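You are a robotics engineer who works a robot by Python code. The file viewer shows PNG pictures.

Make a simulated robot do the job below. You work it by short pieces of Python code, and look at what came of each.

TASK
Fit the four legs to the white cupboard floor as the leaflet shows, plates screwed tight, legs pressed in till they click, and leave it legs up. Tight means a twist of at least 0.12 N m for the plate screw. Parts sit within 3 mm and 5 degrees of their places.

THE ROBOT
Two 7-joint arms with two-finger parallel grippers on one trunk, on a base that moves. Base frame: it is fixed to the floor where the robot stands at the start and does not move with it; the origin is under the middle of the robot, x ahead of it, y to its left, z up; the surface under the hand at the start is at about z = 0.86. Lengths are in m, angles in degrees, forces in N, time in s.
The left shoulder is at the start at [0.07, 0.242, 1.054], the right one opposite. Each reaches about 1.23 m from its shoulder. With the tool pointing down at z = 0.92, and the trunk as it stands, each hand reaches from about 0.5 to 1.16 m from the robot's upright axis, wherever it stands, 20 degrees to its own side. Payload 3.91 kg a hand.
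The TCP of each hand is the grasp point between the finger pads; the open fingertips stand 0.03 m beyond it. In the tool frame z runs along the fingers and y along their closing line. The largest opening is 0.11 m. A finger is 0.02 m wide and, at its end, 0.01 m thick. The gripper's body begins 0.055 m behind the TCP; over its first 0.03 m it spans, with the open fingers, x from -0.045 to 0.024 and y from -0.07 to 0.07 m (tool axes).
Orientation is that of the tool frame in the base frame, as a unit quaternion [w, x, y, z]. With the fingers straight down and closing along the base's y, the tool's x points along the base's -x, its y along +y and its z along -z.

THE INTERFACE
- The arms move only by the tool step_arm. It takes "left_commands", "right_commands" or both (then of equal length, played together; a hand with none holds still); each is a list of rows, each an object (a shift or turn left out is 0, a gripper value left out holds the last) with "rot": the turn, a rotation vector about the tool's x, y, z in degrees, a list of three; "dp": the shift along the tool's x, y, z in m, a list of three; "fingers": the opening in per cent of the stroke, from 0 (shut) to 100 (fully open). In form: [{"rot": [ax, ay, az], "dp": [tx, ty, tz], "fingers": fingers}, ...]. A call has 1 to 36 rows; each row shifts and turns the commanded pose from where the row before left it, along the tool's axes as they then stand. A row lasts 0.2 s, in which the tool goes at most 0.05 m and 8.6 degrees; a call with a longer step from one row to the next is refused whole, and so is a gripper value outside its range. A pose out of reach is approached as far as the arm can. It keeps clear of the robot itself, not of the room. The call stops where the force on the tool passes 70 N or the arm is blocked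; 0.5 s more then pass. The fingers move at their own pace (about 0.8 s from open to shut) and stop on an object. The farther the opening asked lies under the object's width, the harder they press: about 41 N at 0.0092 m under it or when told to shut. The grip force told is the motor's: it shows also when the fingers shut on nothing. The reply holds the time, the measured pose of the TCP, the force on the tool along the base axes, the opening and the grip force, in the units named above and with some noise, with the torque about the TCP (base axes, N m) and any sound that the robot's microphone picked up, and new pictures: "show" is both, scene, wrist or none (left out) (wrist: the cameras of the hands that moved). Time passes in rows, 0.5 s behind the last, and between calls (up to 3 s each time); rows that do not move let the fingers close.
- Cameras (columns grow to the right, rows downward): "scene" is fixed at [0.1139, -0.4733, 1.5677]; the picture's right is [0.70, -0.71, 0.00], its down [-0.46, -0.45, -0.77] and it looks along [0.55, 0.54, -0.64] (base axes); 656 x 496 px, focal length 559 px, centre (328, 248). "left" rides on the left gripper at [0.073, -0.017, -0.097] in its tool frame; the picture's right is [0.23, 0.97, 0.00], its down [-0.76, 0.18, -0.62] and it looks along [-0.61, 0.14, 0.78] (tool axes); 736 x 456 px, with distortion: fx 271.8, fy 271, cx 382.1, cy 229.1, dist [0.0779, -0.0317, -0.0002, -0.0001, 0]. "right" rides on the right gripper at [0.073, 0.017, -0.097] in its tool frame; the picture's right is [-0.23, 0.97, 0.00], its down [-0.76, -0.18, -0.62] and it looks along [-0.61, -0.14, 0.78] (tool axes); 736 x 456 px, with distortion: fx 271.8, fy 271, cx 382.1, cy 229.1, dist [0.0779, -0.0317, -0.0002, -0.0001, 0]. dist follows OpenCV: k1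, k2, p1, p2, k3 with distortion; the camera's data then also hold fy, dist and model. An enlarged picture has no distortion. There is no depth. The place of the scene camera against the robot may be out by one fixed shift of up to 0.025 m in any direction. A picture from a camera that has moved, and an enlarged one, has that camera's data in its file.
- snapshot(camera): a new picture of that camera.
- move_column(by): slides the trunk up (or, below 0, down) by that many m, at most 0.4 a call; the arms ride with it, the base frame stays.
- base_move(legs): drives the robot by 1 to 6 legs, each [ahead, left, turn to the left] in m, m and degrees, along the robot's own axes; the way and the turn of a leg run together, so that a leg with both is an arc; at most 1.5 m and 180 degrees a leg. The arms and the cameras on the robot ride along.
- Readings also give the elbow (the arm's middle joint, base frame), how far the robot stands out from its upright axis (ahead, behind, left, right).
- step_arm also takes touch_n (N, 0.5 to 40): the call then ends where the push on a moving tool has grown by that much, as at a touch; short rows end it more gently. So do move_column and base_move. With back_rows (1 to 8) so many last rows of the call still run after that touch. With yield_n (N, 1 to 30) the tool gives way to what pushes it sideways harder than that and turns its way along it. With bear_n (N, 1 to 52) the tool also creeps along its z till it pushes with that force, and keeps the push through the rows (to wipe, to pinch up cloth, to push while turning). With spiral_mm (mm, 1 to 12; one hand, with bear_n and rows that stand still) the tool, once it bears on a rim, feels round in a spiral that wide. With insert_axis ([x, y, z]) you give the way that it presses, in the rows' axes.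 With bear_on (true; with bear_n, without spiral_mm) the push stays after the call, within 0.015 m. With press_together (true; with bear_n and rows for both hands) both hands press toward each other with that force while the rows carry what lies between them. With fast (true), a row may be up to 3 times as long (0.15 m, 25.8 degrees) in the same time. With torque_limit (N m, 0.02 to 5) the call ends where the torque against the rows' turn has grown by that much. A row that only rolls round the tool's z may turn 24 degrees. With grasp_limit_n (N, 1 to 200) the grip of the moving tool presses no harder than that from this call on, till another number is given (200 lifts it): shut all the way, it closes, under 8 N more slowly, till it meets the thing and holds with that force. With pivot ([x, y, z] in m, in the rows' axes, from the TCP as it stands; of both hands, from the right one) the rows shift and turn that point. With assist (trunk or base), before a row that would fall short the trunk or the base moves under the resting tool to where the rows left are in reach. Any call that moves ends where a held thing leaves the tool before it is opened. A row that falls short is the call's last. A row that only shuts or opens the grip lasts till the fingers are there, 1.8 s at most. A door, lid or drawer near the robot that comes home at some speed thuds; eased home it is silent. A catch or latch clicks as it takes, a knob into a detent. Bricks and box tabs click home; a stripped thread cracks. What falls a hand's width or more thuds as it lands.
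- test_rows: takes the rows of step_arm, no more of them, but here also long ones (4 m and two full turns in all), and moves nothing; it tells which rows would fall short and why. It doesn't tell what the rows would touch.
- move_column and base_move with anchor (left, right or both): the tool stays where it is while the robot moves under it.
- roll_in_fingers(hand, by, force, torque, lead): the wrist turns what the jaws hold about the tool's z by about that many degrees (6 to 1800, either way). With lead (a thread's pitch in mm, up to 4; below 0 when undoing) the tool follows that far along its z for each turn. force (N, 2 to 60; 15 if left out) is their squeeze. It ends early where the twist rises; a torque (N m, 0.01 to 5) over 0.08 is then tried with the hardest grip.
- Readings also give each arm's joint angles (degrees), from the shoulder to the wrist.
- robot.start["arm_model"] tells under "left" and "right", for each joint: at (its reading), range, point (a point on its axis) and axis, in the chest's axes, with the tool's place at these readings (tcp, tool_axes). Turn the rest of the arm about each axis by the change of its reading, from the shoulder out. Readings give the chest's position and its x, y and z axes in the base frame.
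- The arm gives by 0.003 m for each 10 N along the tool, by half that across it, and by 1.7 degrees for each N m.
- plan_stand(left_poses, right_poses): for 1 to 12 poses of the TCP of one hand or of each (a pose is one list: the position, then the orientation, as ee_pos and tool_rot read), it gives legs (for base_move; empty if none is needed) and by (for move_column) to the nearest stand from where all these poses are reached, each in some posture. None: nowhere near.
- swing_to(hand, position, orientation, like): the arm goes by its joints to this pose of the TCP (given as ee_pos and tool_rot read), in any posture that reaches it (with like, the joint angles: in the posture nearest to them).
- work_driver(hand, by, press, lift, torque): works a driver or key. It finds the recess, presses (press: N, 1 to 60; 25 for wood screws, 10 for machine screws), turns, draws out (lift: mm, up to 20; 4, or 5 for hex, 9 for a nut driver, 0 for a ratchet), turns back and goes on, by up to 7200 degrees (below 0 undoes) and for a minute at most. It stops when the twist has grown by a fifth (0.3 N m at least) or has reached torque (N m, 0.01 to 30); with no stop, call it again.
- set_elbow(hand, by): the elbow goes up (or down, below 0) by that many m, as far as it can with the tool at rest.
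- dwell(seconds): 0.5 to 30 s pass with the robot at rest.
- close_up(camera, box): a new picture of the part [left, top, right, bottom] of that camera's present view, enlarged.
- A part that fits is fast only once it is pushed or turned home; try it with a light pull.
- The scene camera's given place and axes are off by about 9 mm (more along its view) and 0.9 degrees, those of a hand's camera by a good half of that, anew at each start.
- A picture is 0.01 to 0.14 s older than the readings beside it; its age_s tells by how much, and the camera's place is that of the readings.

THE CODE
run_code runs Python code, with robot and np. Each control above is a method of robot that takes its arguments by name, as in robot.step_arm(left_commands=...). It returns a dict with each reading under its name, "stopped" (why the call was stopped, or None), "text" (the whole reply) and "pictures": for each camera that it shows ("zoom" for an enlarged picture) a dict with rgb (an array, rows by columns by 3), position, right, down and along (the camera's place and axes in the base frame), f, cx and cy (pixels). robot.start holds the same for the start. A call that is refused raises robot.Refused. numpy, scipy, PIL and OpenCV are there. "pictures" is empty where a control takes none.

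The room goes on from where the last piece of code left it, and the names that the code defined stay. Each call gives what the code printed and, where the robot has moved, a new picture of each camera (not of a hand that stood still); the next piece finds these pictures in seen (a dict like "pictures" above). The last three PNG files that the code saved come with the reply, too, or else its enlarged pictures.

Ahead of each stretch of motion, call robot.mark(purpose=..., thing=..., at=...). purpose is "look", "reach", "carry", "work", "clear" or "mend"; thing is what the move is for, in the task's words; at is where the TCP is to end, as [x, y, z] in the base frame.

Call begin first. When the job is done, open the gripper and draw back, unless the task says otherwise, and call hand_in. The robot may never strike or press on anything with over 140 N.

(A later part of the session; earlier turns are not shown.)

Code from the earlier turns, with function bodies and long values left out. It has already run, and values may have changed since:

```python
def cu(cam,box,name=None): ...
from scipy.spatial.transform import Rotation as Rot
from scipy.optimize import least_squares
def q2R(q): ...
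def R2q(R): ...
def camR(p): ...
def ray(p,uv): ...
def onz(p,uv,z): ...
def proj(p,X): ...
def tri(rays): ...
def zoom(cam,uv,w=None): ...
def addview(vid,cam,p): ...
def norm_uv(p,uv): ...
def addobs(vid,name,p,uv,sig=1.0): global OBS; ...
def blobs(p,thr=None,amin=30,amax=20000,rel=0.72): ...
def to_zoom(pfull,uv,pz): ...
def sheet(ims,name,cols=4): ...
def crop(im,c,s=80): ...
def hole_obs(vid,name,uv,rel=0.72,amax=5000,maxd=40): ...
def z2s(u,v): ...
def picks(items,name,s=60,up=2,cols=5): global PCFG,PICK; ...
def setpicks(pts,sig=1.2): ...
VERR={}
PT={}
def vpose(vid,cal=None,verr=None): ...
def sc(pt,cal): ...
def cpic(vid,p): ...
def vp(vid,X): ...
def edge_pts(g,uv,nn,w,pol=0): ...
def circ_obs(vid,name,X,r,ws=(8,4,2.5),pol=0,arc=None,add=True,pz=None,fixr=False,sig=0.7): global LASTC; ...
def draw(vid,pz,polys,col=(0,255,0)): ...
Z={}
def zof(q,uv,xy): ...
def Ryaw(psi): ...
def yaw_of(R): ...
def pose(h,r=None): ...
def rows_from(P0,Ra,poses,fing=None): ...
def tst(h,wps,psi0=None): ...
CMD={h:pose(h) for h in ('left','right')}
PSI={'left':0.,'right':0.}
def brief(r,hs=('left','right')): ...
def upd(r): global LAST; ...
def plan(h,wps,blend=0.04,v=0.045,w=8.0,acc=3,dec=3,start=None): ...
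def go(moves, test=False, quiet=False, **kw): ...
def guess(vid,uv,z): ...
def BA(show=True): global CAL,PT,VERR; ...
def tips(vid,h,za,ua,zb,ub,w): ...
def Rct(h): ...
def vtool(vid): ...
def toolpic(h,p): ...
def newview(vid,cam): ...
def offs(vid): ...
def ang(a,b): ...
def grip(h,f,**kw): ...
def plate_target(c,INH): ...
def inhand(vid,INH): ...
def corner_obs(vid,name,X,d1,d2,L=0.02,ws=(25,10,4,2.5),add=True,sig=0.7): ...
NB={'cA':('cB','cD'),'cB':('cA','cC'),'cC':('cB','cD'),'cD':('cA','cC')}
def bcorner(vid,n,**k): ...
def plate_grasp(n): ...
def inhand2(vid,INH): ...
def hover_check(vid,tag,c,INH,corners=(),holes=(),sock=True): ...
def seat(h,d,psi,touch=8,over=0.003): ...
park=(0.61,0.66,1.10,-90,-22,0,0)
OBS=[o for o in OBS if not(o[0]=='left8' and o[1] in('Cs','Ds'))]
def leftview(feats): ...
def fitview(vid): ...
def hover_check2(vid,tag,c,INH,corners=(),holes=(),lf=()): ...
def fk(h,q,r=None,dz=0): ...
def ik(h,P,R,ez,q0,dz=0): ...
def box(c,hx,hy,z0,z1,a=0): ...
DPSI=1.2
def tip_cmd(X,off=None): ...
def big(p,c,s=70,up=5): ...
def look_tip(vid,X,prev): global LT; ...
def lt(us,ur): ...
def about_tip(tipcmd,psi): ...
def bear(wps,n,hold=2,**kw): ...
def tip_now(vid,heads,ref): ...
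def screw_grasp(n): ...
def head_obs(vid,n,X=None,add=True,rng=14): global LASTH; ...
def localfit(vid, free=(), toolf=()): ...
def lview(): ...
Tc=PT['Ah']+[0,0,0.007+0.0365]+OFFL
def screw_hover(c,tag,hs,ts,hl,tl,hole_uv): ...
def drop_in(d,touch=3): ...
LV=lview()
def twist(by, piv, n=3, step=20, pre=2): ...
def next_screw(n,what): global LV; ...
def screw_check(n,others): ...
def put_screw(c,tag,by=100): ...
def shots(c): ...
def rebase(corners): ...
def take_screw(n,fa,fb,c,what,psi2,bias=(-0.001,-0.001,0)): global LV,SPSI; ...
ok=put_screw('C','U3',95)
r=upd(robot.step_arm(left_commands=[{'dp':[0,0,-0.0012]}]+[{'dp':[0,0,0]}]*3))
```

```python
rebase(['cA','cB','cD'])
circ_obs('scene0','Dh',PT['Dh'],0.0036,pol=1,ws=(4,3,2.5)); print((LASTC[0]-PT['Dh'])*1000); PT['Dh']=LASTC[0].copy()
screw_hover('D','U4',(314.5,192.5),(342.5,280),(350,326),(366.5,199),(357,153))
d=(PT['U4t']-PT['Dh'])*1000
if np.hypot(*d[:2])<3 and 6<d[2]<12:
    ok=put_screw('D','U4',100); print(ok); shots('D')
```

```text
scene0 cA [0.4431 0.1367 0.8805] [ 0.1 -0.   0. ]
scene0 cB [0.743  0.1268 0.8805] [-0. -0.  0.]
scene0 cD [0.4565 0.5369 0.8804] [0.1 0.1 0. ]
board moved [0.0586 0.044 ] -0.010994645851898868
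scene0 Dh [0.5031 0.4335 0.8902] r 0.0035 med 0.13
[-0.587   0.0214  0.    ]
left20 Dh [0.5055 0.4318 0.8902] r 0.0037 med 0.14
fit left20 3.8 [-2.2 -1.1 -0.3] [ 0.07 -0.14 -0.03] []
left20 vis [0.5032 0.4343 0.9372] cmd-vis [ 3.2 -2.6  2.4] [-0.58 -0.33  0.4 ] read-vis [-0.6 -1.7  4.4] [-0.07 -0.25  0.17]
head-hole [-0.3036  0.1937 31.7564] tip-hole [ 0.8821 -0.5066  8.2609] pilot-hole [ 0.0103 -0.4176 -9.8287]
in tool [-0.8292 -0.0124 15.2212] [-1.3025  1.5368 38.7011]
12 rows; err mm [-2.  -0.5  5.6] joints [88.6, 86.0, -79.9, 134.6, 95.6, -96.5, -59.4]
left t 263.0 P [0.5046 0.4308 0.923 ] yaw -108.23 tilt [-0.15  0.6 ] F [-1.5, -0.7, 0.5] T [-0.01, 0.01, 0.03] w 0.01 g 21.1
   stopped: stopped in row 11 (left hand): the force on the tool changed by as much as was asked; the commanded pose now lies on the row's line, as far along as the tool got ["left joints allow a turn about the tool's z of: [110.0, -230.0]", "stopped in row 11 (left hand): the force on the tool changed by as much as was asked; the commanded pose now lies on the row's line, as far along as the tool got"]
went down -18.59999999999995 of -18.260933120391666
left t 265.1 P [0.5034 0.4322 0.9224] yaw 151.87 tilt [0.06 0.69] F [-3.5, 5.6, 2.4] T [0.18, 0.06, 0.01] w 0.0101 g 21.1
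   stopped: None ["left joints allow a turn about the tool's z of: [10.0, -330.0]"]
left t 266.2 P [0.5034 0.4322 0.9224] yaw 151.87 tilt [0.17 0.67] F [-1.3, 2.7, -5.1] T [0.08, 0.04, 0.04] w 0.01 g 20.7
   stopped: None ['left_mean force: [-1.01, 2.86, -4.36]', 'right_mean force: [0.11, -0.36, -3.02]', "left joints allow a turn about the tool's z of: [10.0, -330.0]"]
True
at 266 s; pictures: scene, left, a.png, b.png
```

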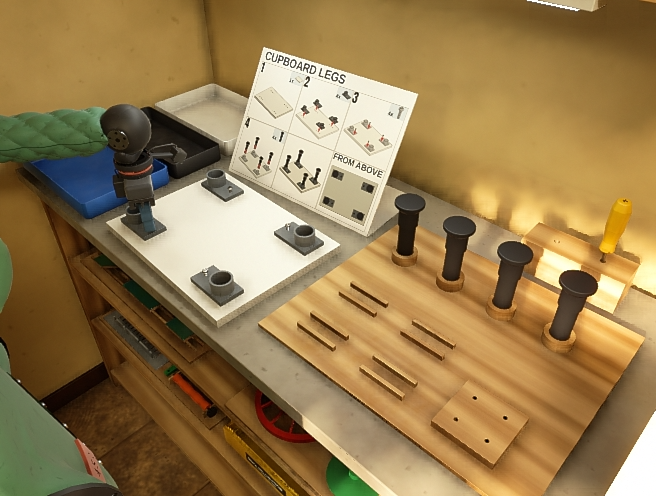

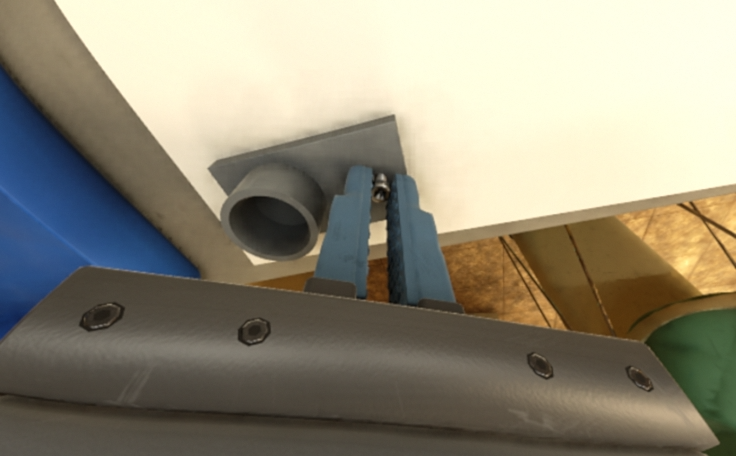

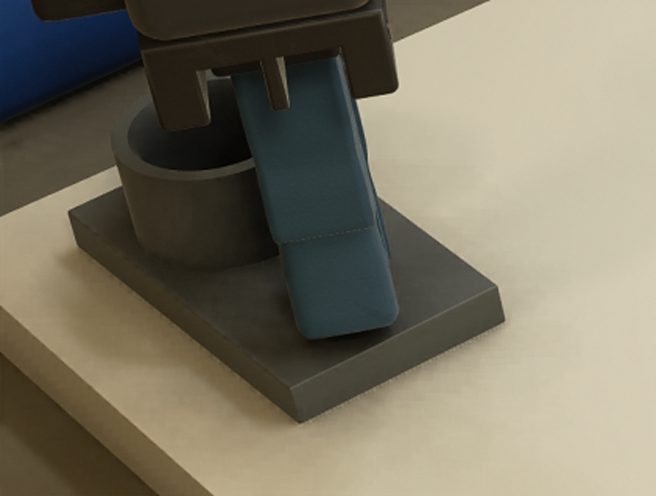

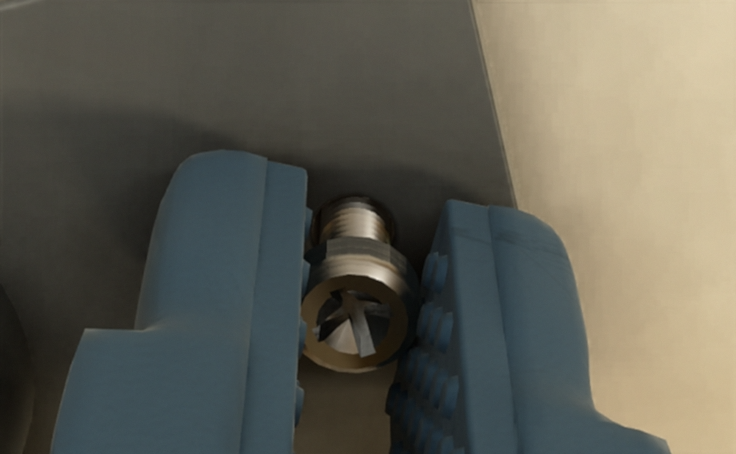

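```python
robot.mark(purpose='clear',thing='started plate screw',at=list(park[:3]))
r=grip('left',22,grasp_limit_n=200); CMD['left']=(pose('left')[0]+[0.002,-0.0005,0],Ryaw(PSI['left'])); c=CMD['left'][0]
for n in NB: PT[n]=PT[n].copy()
def rebase(corners,ws=(14,8,4,2.5)):
    A=[];B=[];ims=[]
    for n in corners:
        ims.append(bcorner('scene0',n,ws=ws)); o=[o for o in OBS if o[0]=='scene0' and o[1]==n][0]; P,R=vpose('scene0'); d=R@np.r_[o[2],1]; B.append((P+d*(PT[n][2]-P[2])/d[2])[:2]); A.append(PT[n][:2])
    A=np.array(A);B=np.array(B);a=A-A.mean(0);b=B-B.mean(0); th=np.arctan2((a[:,0]*b[:,1]-a[:,1]*b[:,0]).sum(),(a*b).sum()); Rr=np.array([[np.cos(th),-np.sin(th)],[np.sin(th),np.cos(th)]])
    res=np.abs(a@Rr.T-b).max(); print('board moved',(B.mean(0)-A.mean(0))*1000,np.degrees(th),'res',res*1000); assert res<0.0008
    for n in list(PT):
        if (n[0] in 'ABCD' and len(n)==2) or n in NB: PT[n]=np.r_[Rr@(PT[n][:2]-A.mean(0))+B.mean(0),PT[n][2]]
    return ims
rebase(['cA','cB','cC','cD'])
for k in 'ABCD': PT[k+'k']=PT[k+'2']+[0,0,0.0225]
Tc=tip_cmd(PT['Ak']+[0,0,0.007],np.array([0.001,0.0005,0.0055])); cr=CMD['right'][0]
robot.mark(purpose='carry',thing='electric screwdriver to the near right plate screw',at=Tc.tolist())
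r=go({'left':dict(wps=[(c[0],c[1],1.0,PSI['left']),park],fingers=100,fat=0.4,w=8.4),'right':dict(wps=[(Tc[0],Tc[1],1.145,DPSI),(*Tc,DPSI)],blend=0.025,dec=5)})
newview('right15','right');VERR['right15']=VERR['right8'].copy(); LV=lview()
def dshots(k,dz=0.003):
    X=PT[k+'k']+[0,0,dz]; Z['s1']=zoom('scene',vp('scene0',X)); Z['r1']=zoom('right',(385,90)); Z['l1']=zoom('left',vp(LV,X))
    cs=[np.round(proj(cpic('scene0',Z['s1']),X)),np.array([395,315]),np.round(proj(cpic(LV,Z['l1']),X))]; Z['cs']=cs
    sheet([big(Z[n],c_,60,4) for n,c_ in zip(('s1','r1','l1'),cs)],'a.png',3)
dshots('A')
```

```text
left t 267.6 P [0.5036 0.4323 0.9224] yaw 151.87 tilt [0.06 0.69] F [0.3, 0.5, 0.4] T [0.02, -0.02, -0.05] w 0.0237 g 0.1
   stopped: None ['left_mean force: [0.16, 0.36, 0.45]', 'right_mean force: [0.01, -0.12, -3.31]', "left joints allow a turn about the tool's z of: [10.0, -330.0]"]
scene0 cA [0.4445 0.1354 0.8805] [ 1.4 -1.4  0. ]
scene0 cB [0.7443 0.1254 0.8805] [ 1.3 -1.5  0. ]
scene0 cC [0.7575 0.513  0.8804] [  1. -14.   0.]
scene0 cD [0.458  0.5355 0.8804] [ 1.5 -1.3  0. ]
board moved [ 1.2961 -4.5401] -0.45510182023653184 res 8.21582014207517
Traceback (most recent call last):
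  File "code85", line 14, in <module>
    rebase(['cA','cB','cC','cD'])
    ~~~~~~^^^^^^^^^^^^^^^^^^^^^^^
  File "code85", line 10, in rebase
    res=np.abs(a@Rr.T-b).max(); print('board moved',(B.mean(0)-A.mean(0))*1000,np.degrees(th),'res',res*1000); assert res<0.0008
                                                                                                                      ^^^^^^^^^^
AssertionError
at 268 s; pictures: scene, left, 544_zoom.png, 545_zoom.png, 546_zoom.png
```

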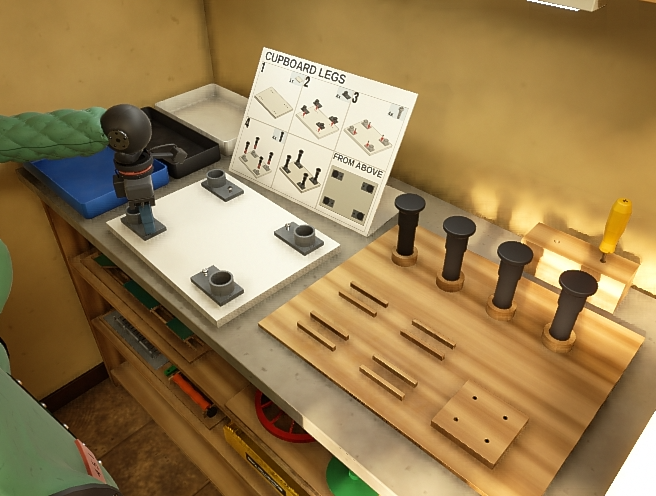

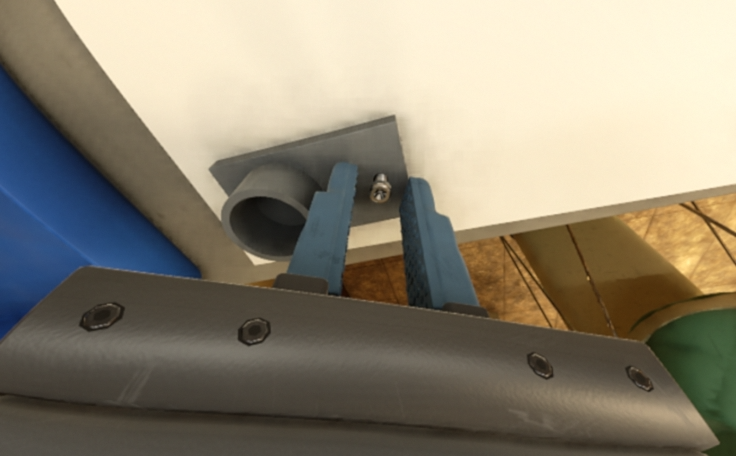

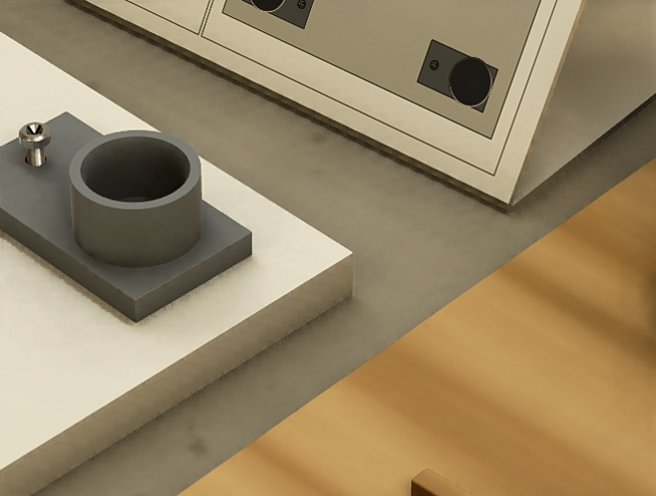

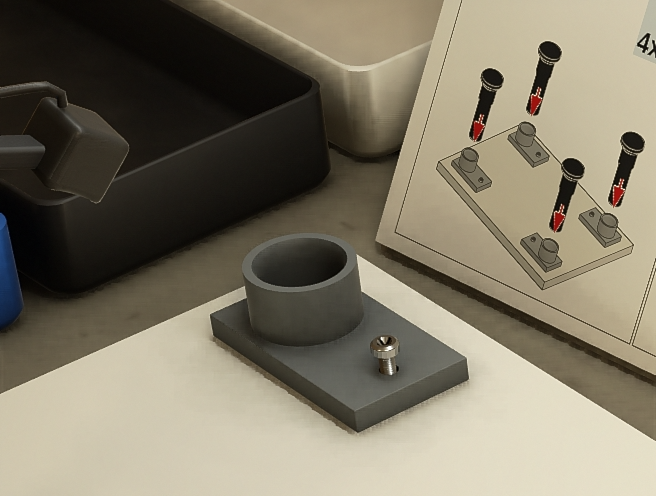

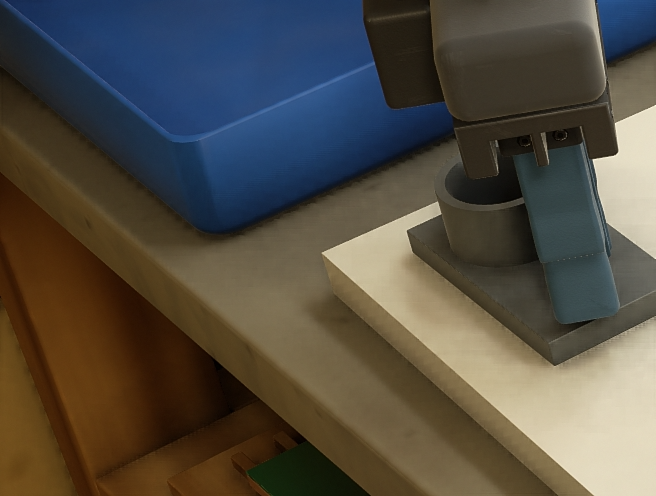

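```python
rebase(['cA','cB','cD'])
for k in 'ABCD':
    PT[k+'k']=PT[k+'2']+[0,0,0.0225]
ims=[]
for k in 'ABC':
    ims.append(head_obs('scene0',k+'k',rng=8)); q=cpic('scene0',LASTH[0]); z=zof(q,LASTH[1],PT[k+'2']); print(k,(onz(q,LASTH[1],z)-PT[k+'2'])*1000)
sheet(ims,'b.png',3)
Tc=tip_cmd(PT['Ak']+[0,0,0.007],np.array([0.001,0.0005,0.0055])); cr=CMD['right'][0]
robot.mark(purpose='carry',thing='electric screwdriver to the near right plate screw',at=Tc.tolist())
r=go({'left':dict(wps=[(c[0],c[1],1.0,PSI['left']),park],fingers=100,fat=0.4,w=8.4),'right':dict(wps=[(Tc[0],Tc[1],1.135,DPSI),(*Tc,DPSI)],blend=0.02,dec=5)})
newview('right15','right');VERR['right15']=VERR['right8'].copy(); LV=lview()
def dshots(k,dz=0.003):
    X=PT[k+'k']+[0,0,dz]; Z['s1']=zoom('scene',vp('scene0',X)); Z['r1']=zoom('right',(385,90)); Z['l1']=zoom('left',vp(LV,X))
    cs=[np.round(proj(cpic('scene0',Z['s1']),X)),np.array([395,315]),np.round(proj(cpic(LV,Z['l1']),X))]; Z['cs']=cs
    sheet([big(Z[n],c_,60,4) for n,c_ in zip(('s1','r1','l1'),cs)],'a.png',3)
dshots('A')
```

```text
scene0 cA [0.4445 0.1354 0.8805] [ 1.4 -1.4  0. ]
scene0 cB [0.7443 0.1254 0.8805] [ 1.3 -1.5  0. ]
scene0 cD [0.458  0.5355 0.8804] [ 1.5 -1.3  0. ]
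board moved [ 1.3917 -1.3849] -0.02236364757989031 res 0.07082969259597505
A [-0.  -0.  22.5]
B [-1.0402  0.8945 21.9726]
C [-0.1506  0.1024 22.5243]
22 rows; err mm [-1.3 -2.6  4.1] joints [91.7, 84.9, -65.9, 96.3, 115.3, -109.0, -69.5]
22 rows; err mm [-2.7 -3.   1.7] joints [110.0, 6.3, -82.0, 108.6, -68.6, 92.4, -77.0]
left t 273.2 P [0.6087 0.6574 1.1041] yaw -89.95 tilt [  0.17 -21.17] F [-0.5, 0.3, 0.1] T [0.0, -0.01, -0.02] w 0.11 g 0.0
right t 273.2 P [0.4977 0.2331 1.0869] yaw 1.15 tilt [0.11 0.23] F [0.7, -0.3, -2.9] T [-0.01, -0.03, -0.01] w 0.042 g 41.1
   stopped: None ["left joints allow a turn about the tool's z of: [100.0, -240.0]", "right joints allow a turn about the tool's z of: [300.0, -100.0]"]
at 273 s; pictures: scene, right, left, b.png, a.png
```

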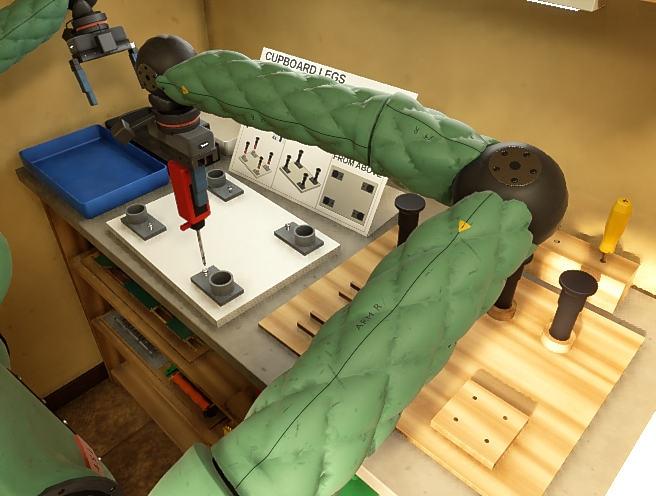

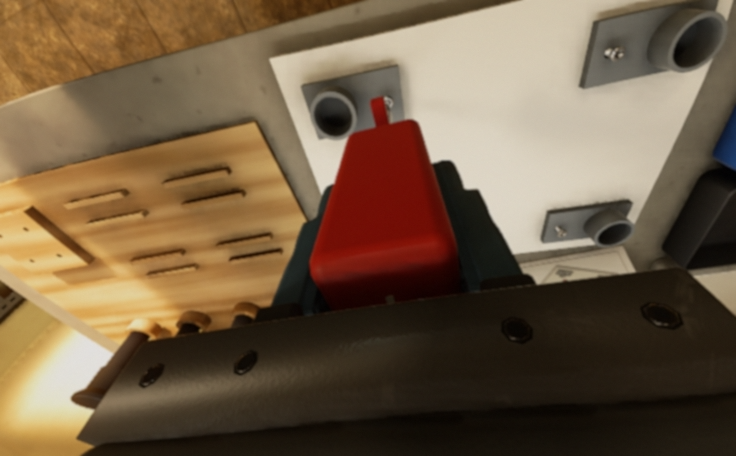

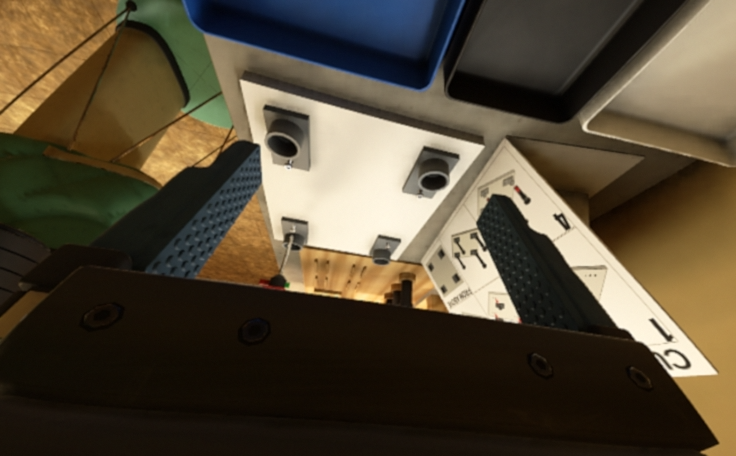

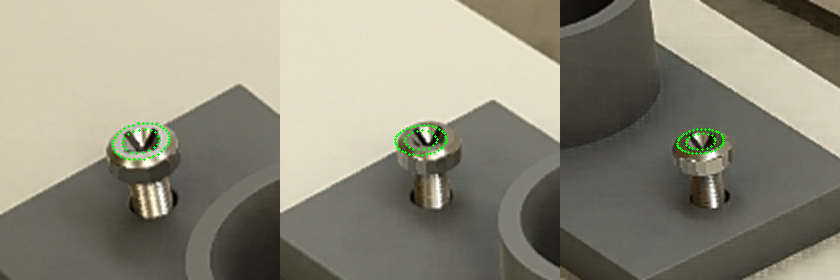

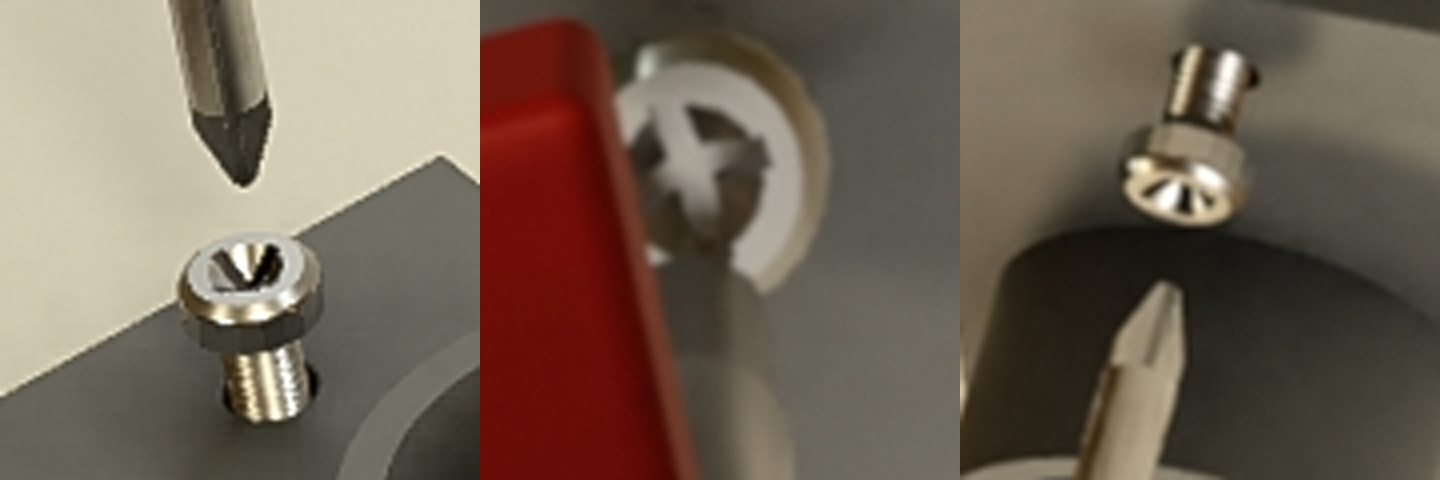

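```python
def reloff(k,rv,pairs):
    X=PT[k+'k']; qs=[cpic('scene0',Z['s1']),cpic(rv,Z['r1']),cpic(LV,Z['l1'])]
    def f(d): return np.concatenate([proj(q,X+d)-proj(q,X)-(np.array(p[1])-p[0])/4 for q,p in zip(qs,pairs) if p])
    s=least_squares(f,np.zeros(3),x_scale=1e-3); print('tip-head',s.x*1000,s.fun.round(1)); return s.x
d=reloff('A','right15',[((249,267),(245,186)),((700,176),(710,247)),((1178,199),(1170,281))])
c=CMD['right'][0]-d*[0.75,0.75,1]+[0,0,0.004]
r=go({'right':dict(wps=[(*c,DPSI)],acc=2,dec=2,v=0.004,hold=1)})
newview('right16','right');VERR['right16']=VERR['right8'].copy(); dshots('A')
```

```text
tip-head [0.8    0.0789 7.6265] [-0.5 -0.  -0.2  0.8 -1.  -0.9]
3 rows; err mm [-1.  -0.7  3.3] joints [109.8, 6.2, -82.1, 108.5, -68.8, 92.3, -77.0]
right t 274.1 P [0.4988 0.2353 1.0849] yaw 1.15 tilt [0.11 0.23] F [0.0, -0.8, -4.1] T [-0.02, -0.03, 0.02] w 0.042 g 40.9
   stopped: None ["right joints allow a turn about the tool's z of: [300.0, -100.0]"]
at 274 s; pictures: scene, a.png
```

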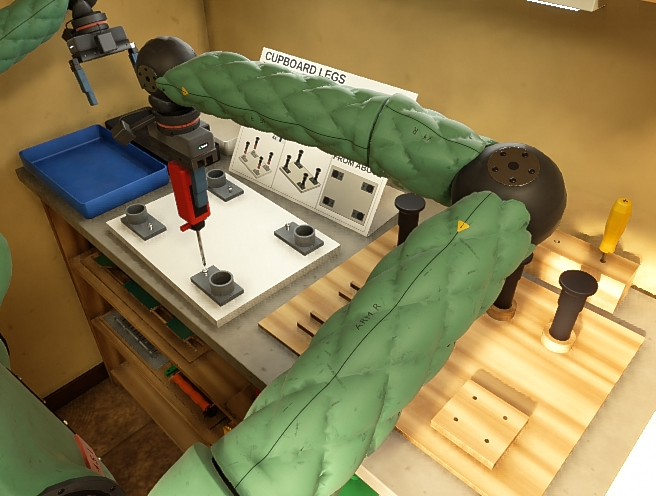

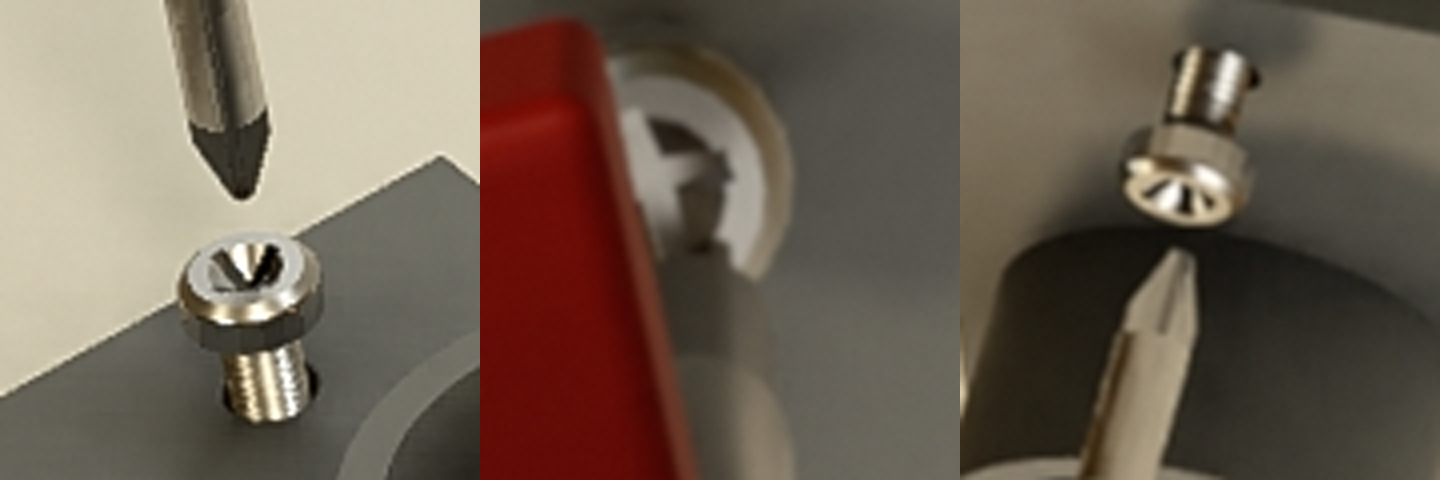

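```python
d=reloff('A','right16',[((249,267),(243,198)),((663,189),(710,247)),((1178,199),(1181,248))])
c=CMD['right'][0]-d*[1,1,1]+[0,0,0.004]
robot.mark(purpose='work',thing='plate screw of the near right plate',at=(c-[0,0,0.016]).tolist())
r=go({'right':dict(wps=[(*c,DPSI)],acc=1,dec=1,v=0.004,hold=1)})
newview('right17','right');VERR['right17']=VERR['right8'].copy(); dshots('A')
```

```text
tip-head [1.2569 1.5152 5.1745] [-0.5  0.3 -0.1  0.7 -0.9 -0.6]
2 rows; err mm [-0.9 -0.4  4. ] joints [109.8, 6.3, -82.1, 108.8, -68.8, 92.3, -76.9]
right t 274.7 P [0.4977 0.2341 1.0844] yaw 1.26 tilt [0.11 0.34] F [-0.3, -0.5, -4.0] T [0.02, -0.01, -0.02] w 0.042 g 40.8
   stopped: None ["right joints allow a turn about the tool's z of: [300.0, -100.0]"]
at 275 s; pictures: scene, a.png
```

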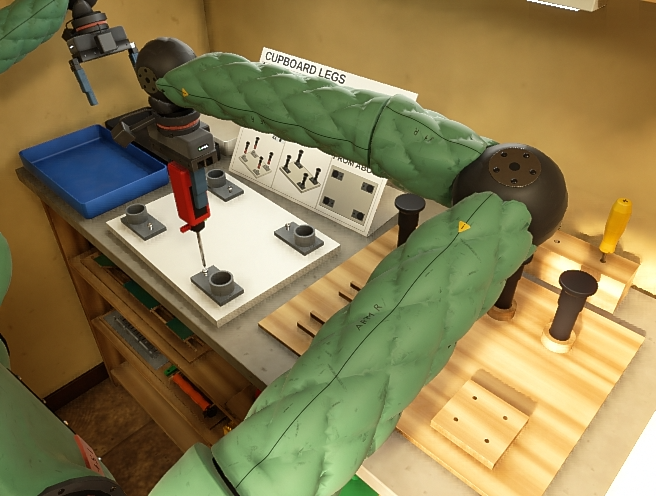

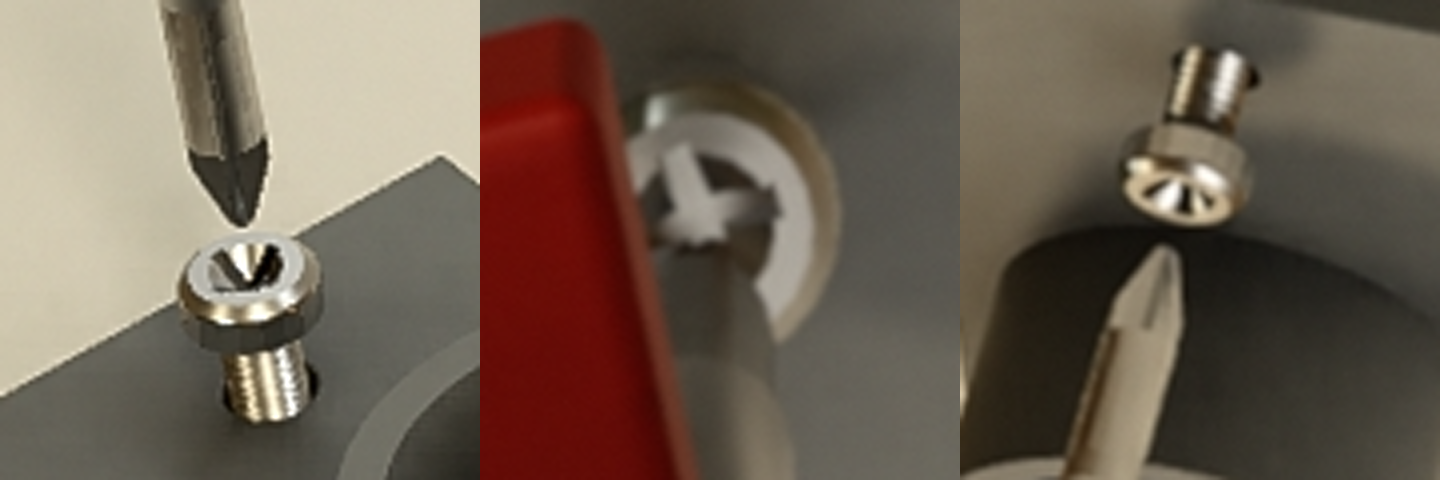

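```python
d=reloff('A','right17',[((249,267),(241,225)),((710,227),(710,247)),((1178,199),(1167,244))])
r=upd(robot.work_driver(hand='right',by=7200,press=14,lift=4)); brief(r,['right'])
newview('right18','right');VERR['right18']=VERR['right8'].copy(); dshots('A',-0.003)
```

```text
tip-head [-0.2556 -0.0244  4.2627] [-0.6  0.4 -0.1  0.8 -1.  -0.6]
right t 295.3 P [0.4968 0.2335 1.0684] yaw 2.75 tilt [0.22 0.46] F [0.8, 0.0, -5.4] T [0.02, -0.05, 0.06] w 0.042 g 41.4
   stopped: the twist has grown ['heard: click', 'turned: 0.0', 'stopped: the twist has grown']
at 295 s; pictures: scene, right, a.png
```

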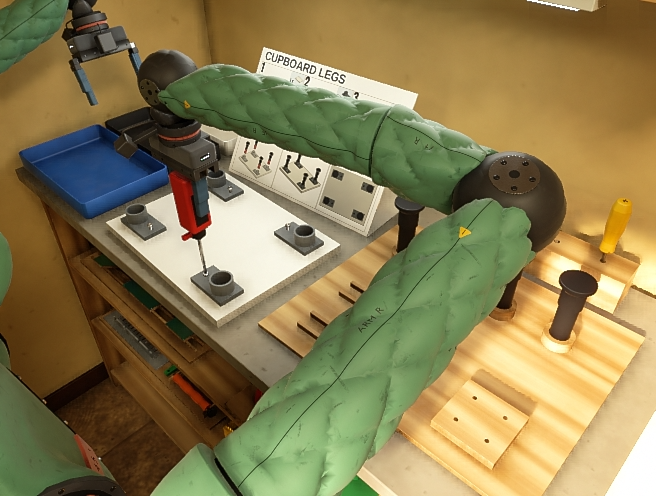

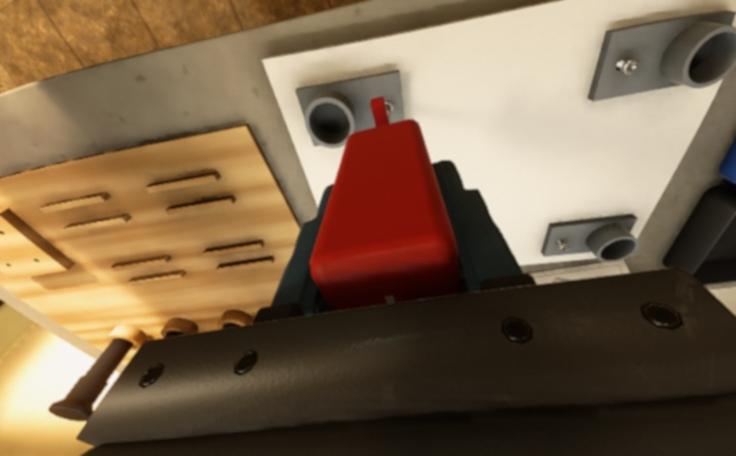

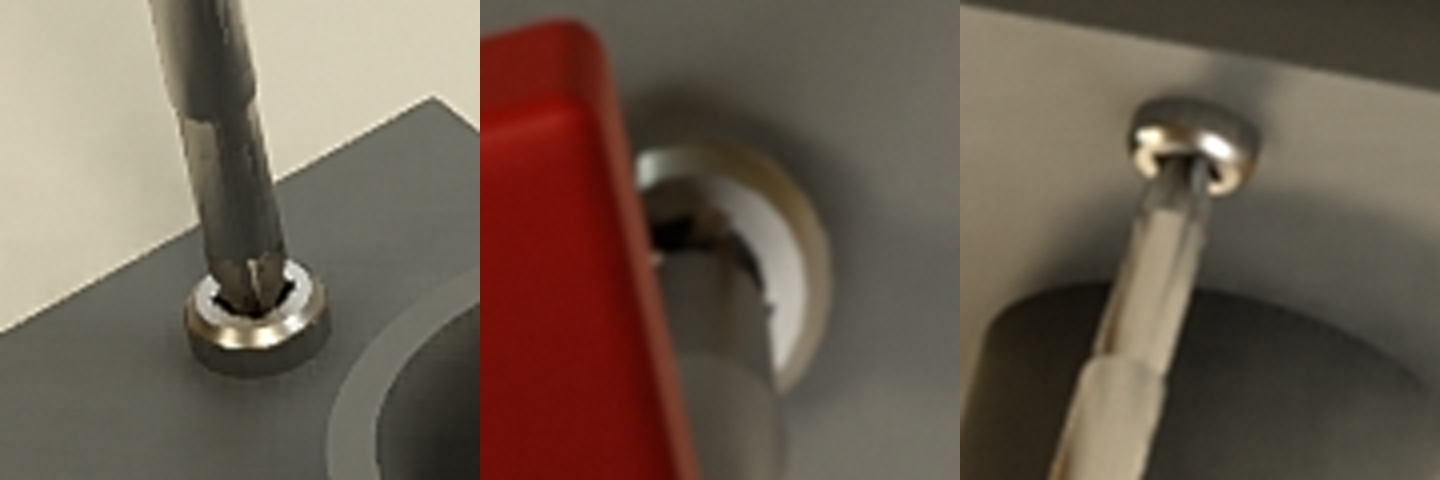

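```python
print(PT['Ak'])
NR=[18]
def rview():
    NR[0]+=1; vid='right%d'%NR[0]; newview(vid,'right'); VERR[vid]=np.zeros(6); return vid
def to_screw(k,what,offv):
    global RV,LV
    CMD['right']=pose('right'); PSI['right']=yaw_of(CMD['right'][1]); c=CMD['right'][0]
    Tc=PT[k+'k']+offv
    robot.mark(purpose='carry',thing='electric screwdriver to the '+what+' plate screw',at=Tc.tolist())
    r=go({'right':dict(wps=[(c[0],c[1],1.115,DPSI),(Tc[0],Tc[1],1.115,DPSI),(*Tc,DPSI)],blend=0.02,acc=5,dec=5,hold=3)})
    RV=rview(); LV=lview(); dshots(k)
rebase(['cA','cB','cD'],ws=(8,4,2.5))
to_screw('D','near left',np.array([0.0003,-0.0015,0.1825]))
```

```text
[0.4979 0.2358 0.9029]
scene0 cA [0.4445 0.1353 0.8805] [ 0.1 -0.1  0. ]
scene0 cB [0.7444 0.1254 0.8805] [-0. -0.  0.]
scene0 cD [0.458  0.5356 0.8804] [-0.   0.2  0. ]
board moved [0.021 0.019] 0.002880763535841281 res 0.13964522897103038
13 rows; err mm [ 0.5  0.1 -0.7] joints [110.6, -14.2, -83.0, 84.3, -70.5, 93.2, -80.9]
right t 298.0 P [0.5054 0.4303 1.0847] yaw 1.15 tilt [-0.23 -0.  ] F [0.0, 0.0, -3.5] T [-0.02, -0.01, -0.03] w 0.042 g 40.5
   stopped: None ['left_mean force: [0.26, -0.1, -0.23]', 'right_mean force: [-0.23, 0.37, -3.21]', "right joints allow a turn about the tool's z of: [200.0, -90.0]"]
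at 298 s; pictures: scene, right, a.png
```

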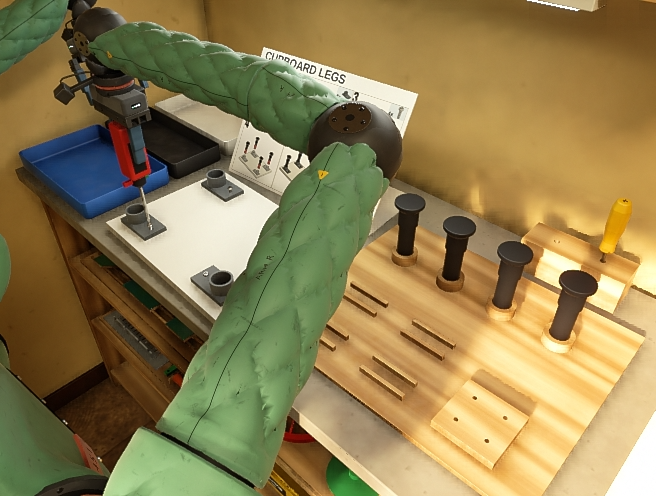

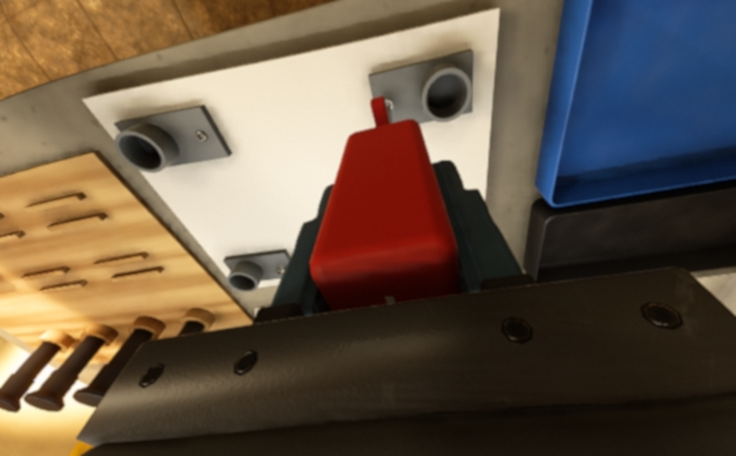

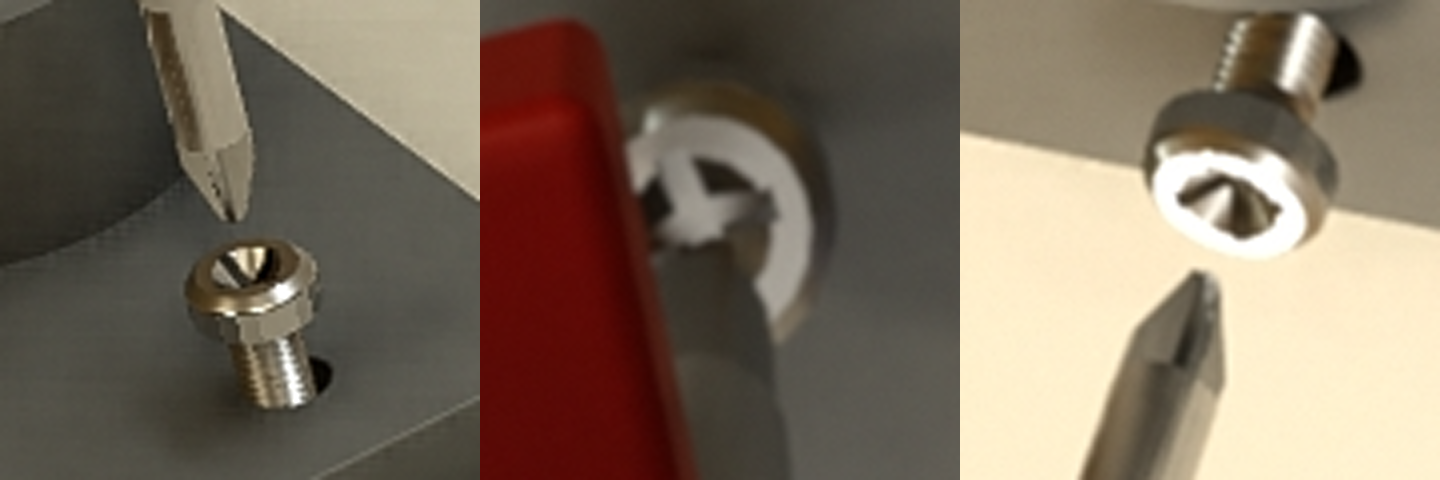

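```python
def drive(k,what,pairs):
    global RV,LV
    d=reloff(k,RV,pairs)
    robot.mark(purpose='work',thing='plate screw of the '+what+' plate',at=(CMD['right'][0]-[0,0,0.016]).tolist())
    if np.hypot(d[0],d[1])>0.0011 or not 0.003<d[2]<0.009:
        c=CMD['right'][0]-d+[0,0,0.004]; go({'right':dict(wps=[(*c,DPSI)],acc=1,dec=1,v=0.004,hold=1)})
    z0=pose('right')[0][2]
    r=upd(robot.work_driver(hand='right',by=7200,press=14,lift=4)); brief(r,['right']); print('down',(pose('right')[0][2]-z0)*1000)
    RV=rview(); LV=lview(); dshots(k,-0.003); return r
r=drive('D','near left',[((247,264),(234,220)),((707,227),(710,247)),((1229,205),(1203,271))])
```

```text
tip-head [-0.4057  0.0581  5.028 ] [-0.9 -0.5 -0.7  0.9 -0.5 -1.2]
right t 319.7 P [0.5037 0.4327 1.0668] yaw 2.87 tilt [ 0.24 -0.45] F [-0.2, -0.7, -8.1] T [0.07, -0.05, 0.06] w 0.042 g 40.8
   stopped: the twist has grown ['heard: click', 'turned: 0.0', 'stopped: the twist has grown']
down -17.900000000000027
at 320 s; pictures: scene, right, a.png
```

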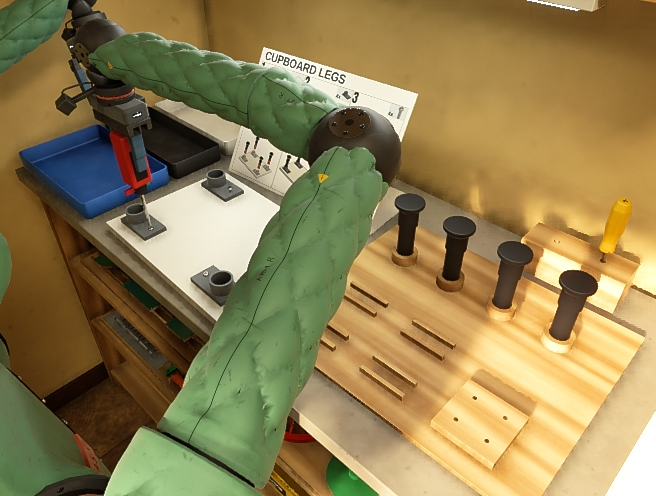

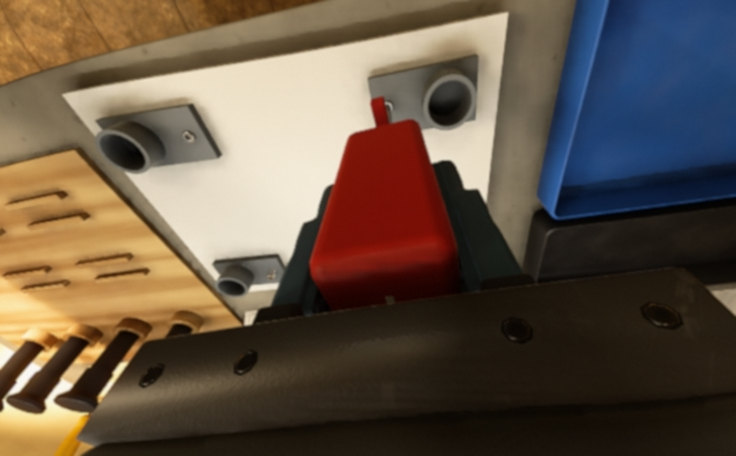

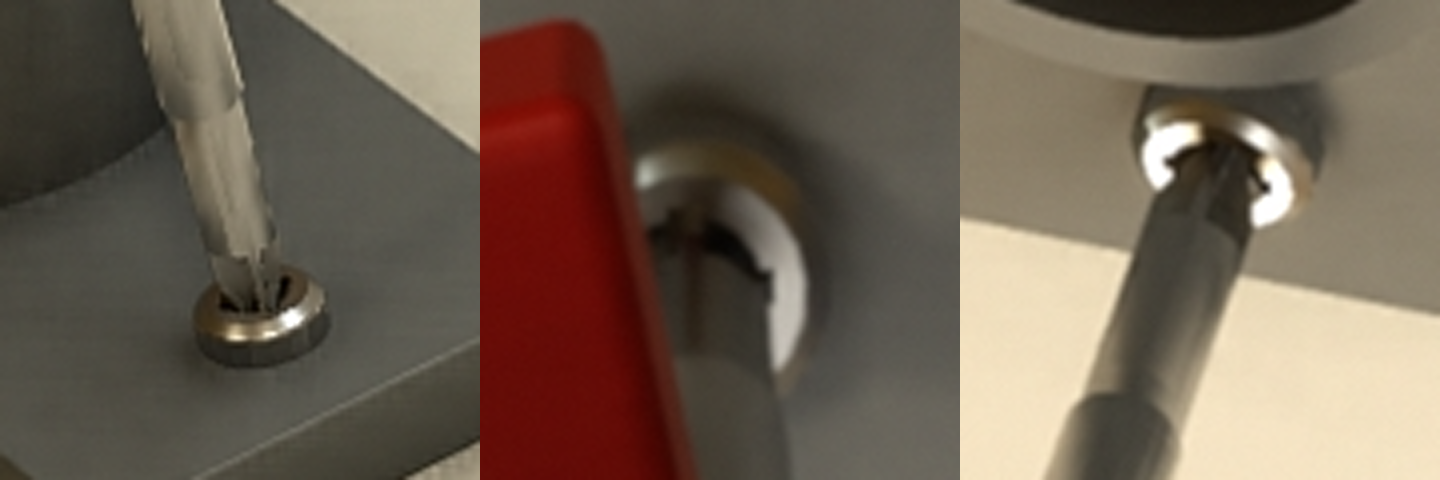

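```python
def to_screw(k,what,offv):
    global RV,LV
    CMD['right']=pose('right'); PSI['right']=yaw_of(CMD['right'][1]); c=CMD['right'][0]; tl=Rot.from_matrix(CMD['right'][1]@Ryaw(PSI['right']).T).as_rotvec(degrees=True)
    Tc=PT[k+'k']+offv
    robot.mark(purpose='carry',thing='electric screwdriver to the '+what+' plate screw',at=Tc.tolist())
    r=go({'right':dict(wps=[(c[0],c[1],c[2]+0.006,PSI['right']+2,*tl),(c[0],c[1],1.115,DPSI),(Tc[0],Tc[1],1.115,DPSI),(*Tc,DPSI)],blend=[0.001,0.02,0.02],acc=9,dec=5,hold=3)})
    RV=rview(); LV=lview(); dshots(k)
to_screw('C','far left',np.array([0.0006,-0.0015,0.1825]))
```

```text
15 rows; err mm [-0.7 -0.1  2.4] joints [107.6, -15.6, -85.7, 60.6, -75.3, 97.3, -103.1]
right t 322.8 P [0.7044 0.4234 1.0878] yaw 1.03 tilt [ 0.   -0.11] F [-0.3, -0.6, -3.2] T [0.01, -0.01, 0.0] w 0.042 g 40.8
   stopped: None ['left_mean force: [0.09, 0.37, -0.26]', 'right_mean force: [-0.02, 0.11, -3.26]', "right joints allow a turn about the tool's z of: [280.0, -60.0]"]
at 323 s; pictures: scene, right, a.png
```

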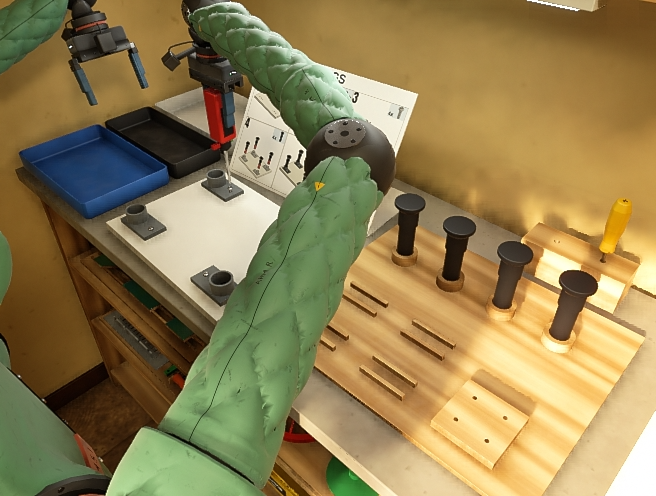

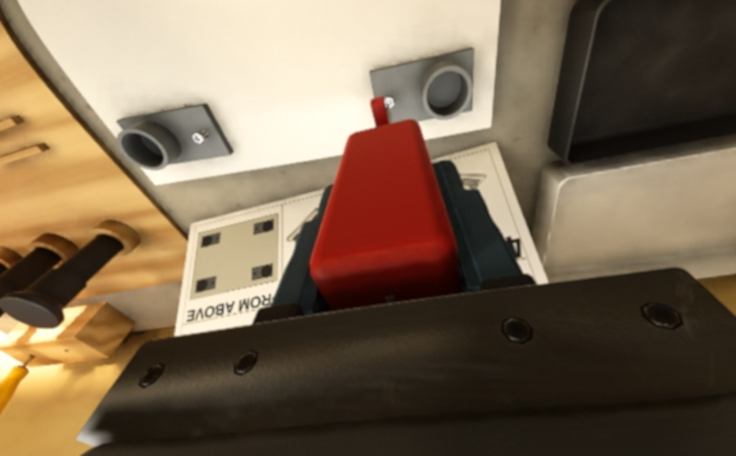

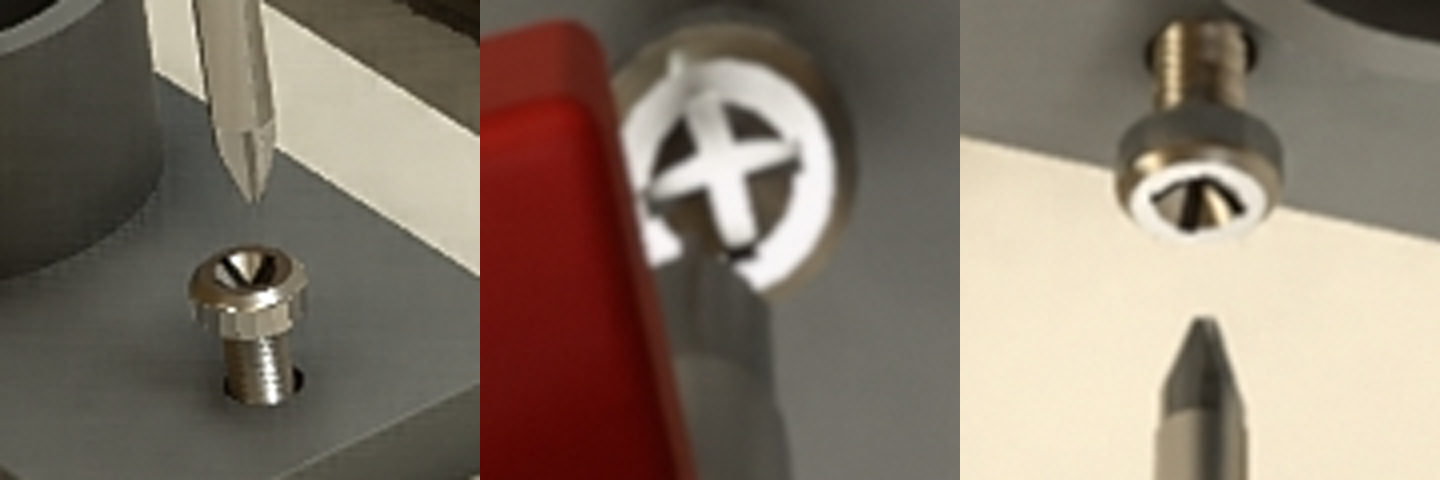

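```python
r=drive('C','far left',[((246,269),(253,202)),((722,177),(708,245)),((1198,203),(1204,318))])
```

```text
tip-head [ 0.4658 -0.8586  8.    ] [-1.8 -1.2 -0.7  1.3 -1.2 -1.8]
right t 343.8 P [0.7029 0.4249 1.0681] yaw 2.18 tilt [ 0.12 -0.11] F [0.3, 0.2, -9.7] T [0.11, -0.08, 0.1] w 0.042 g 40.8
   stopped: the twist has grown ['heard: click', 'turned: 0.0', 'stopped: the twist has grown']
down -19.700000000000053
at 344 s; pictures: scene, right, a.png
```

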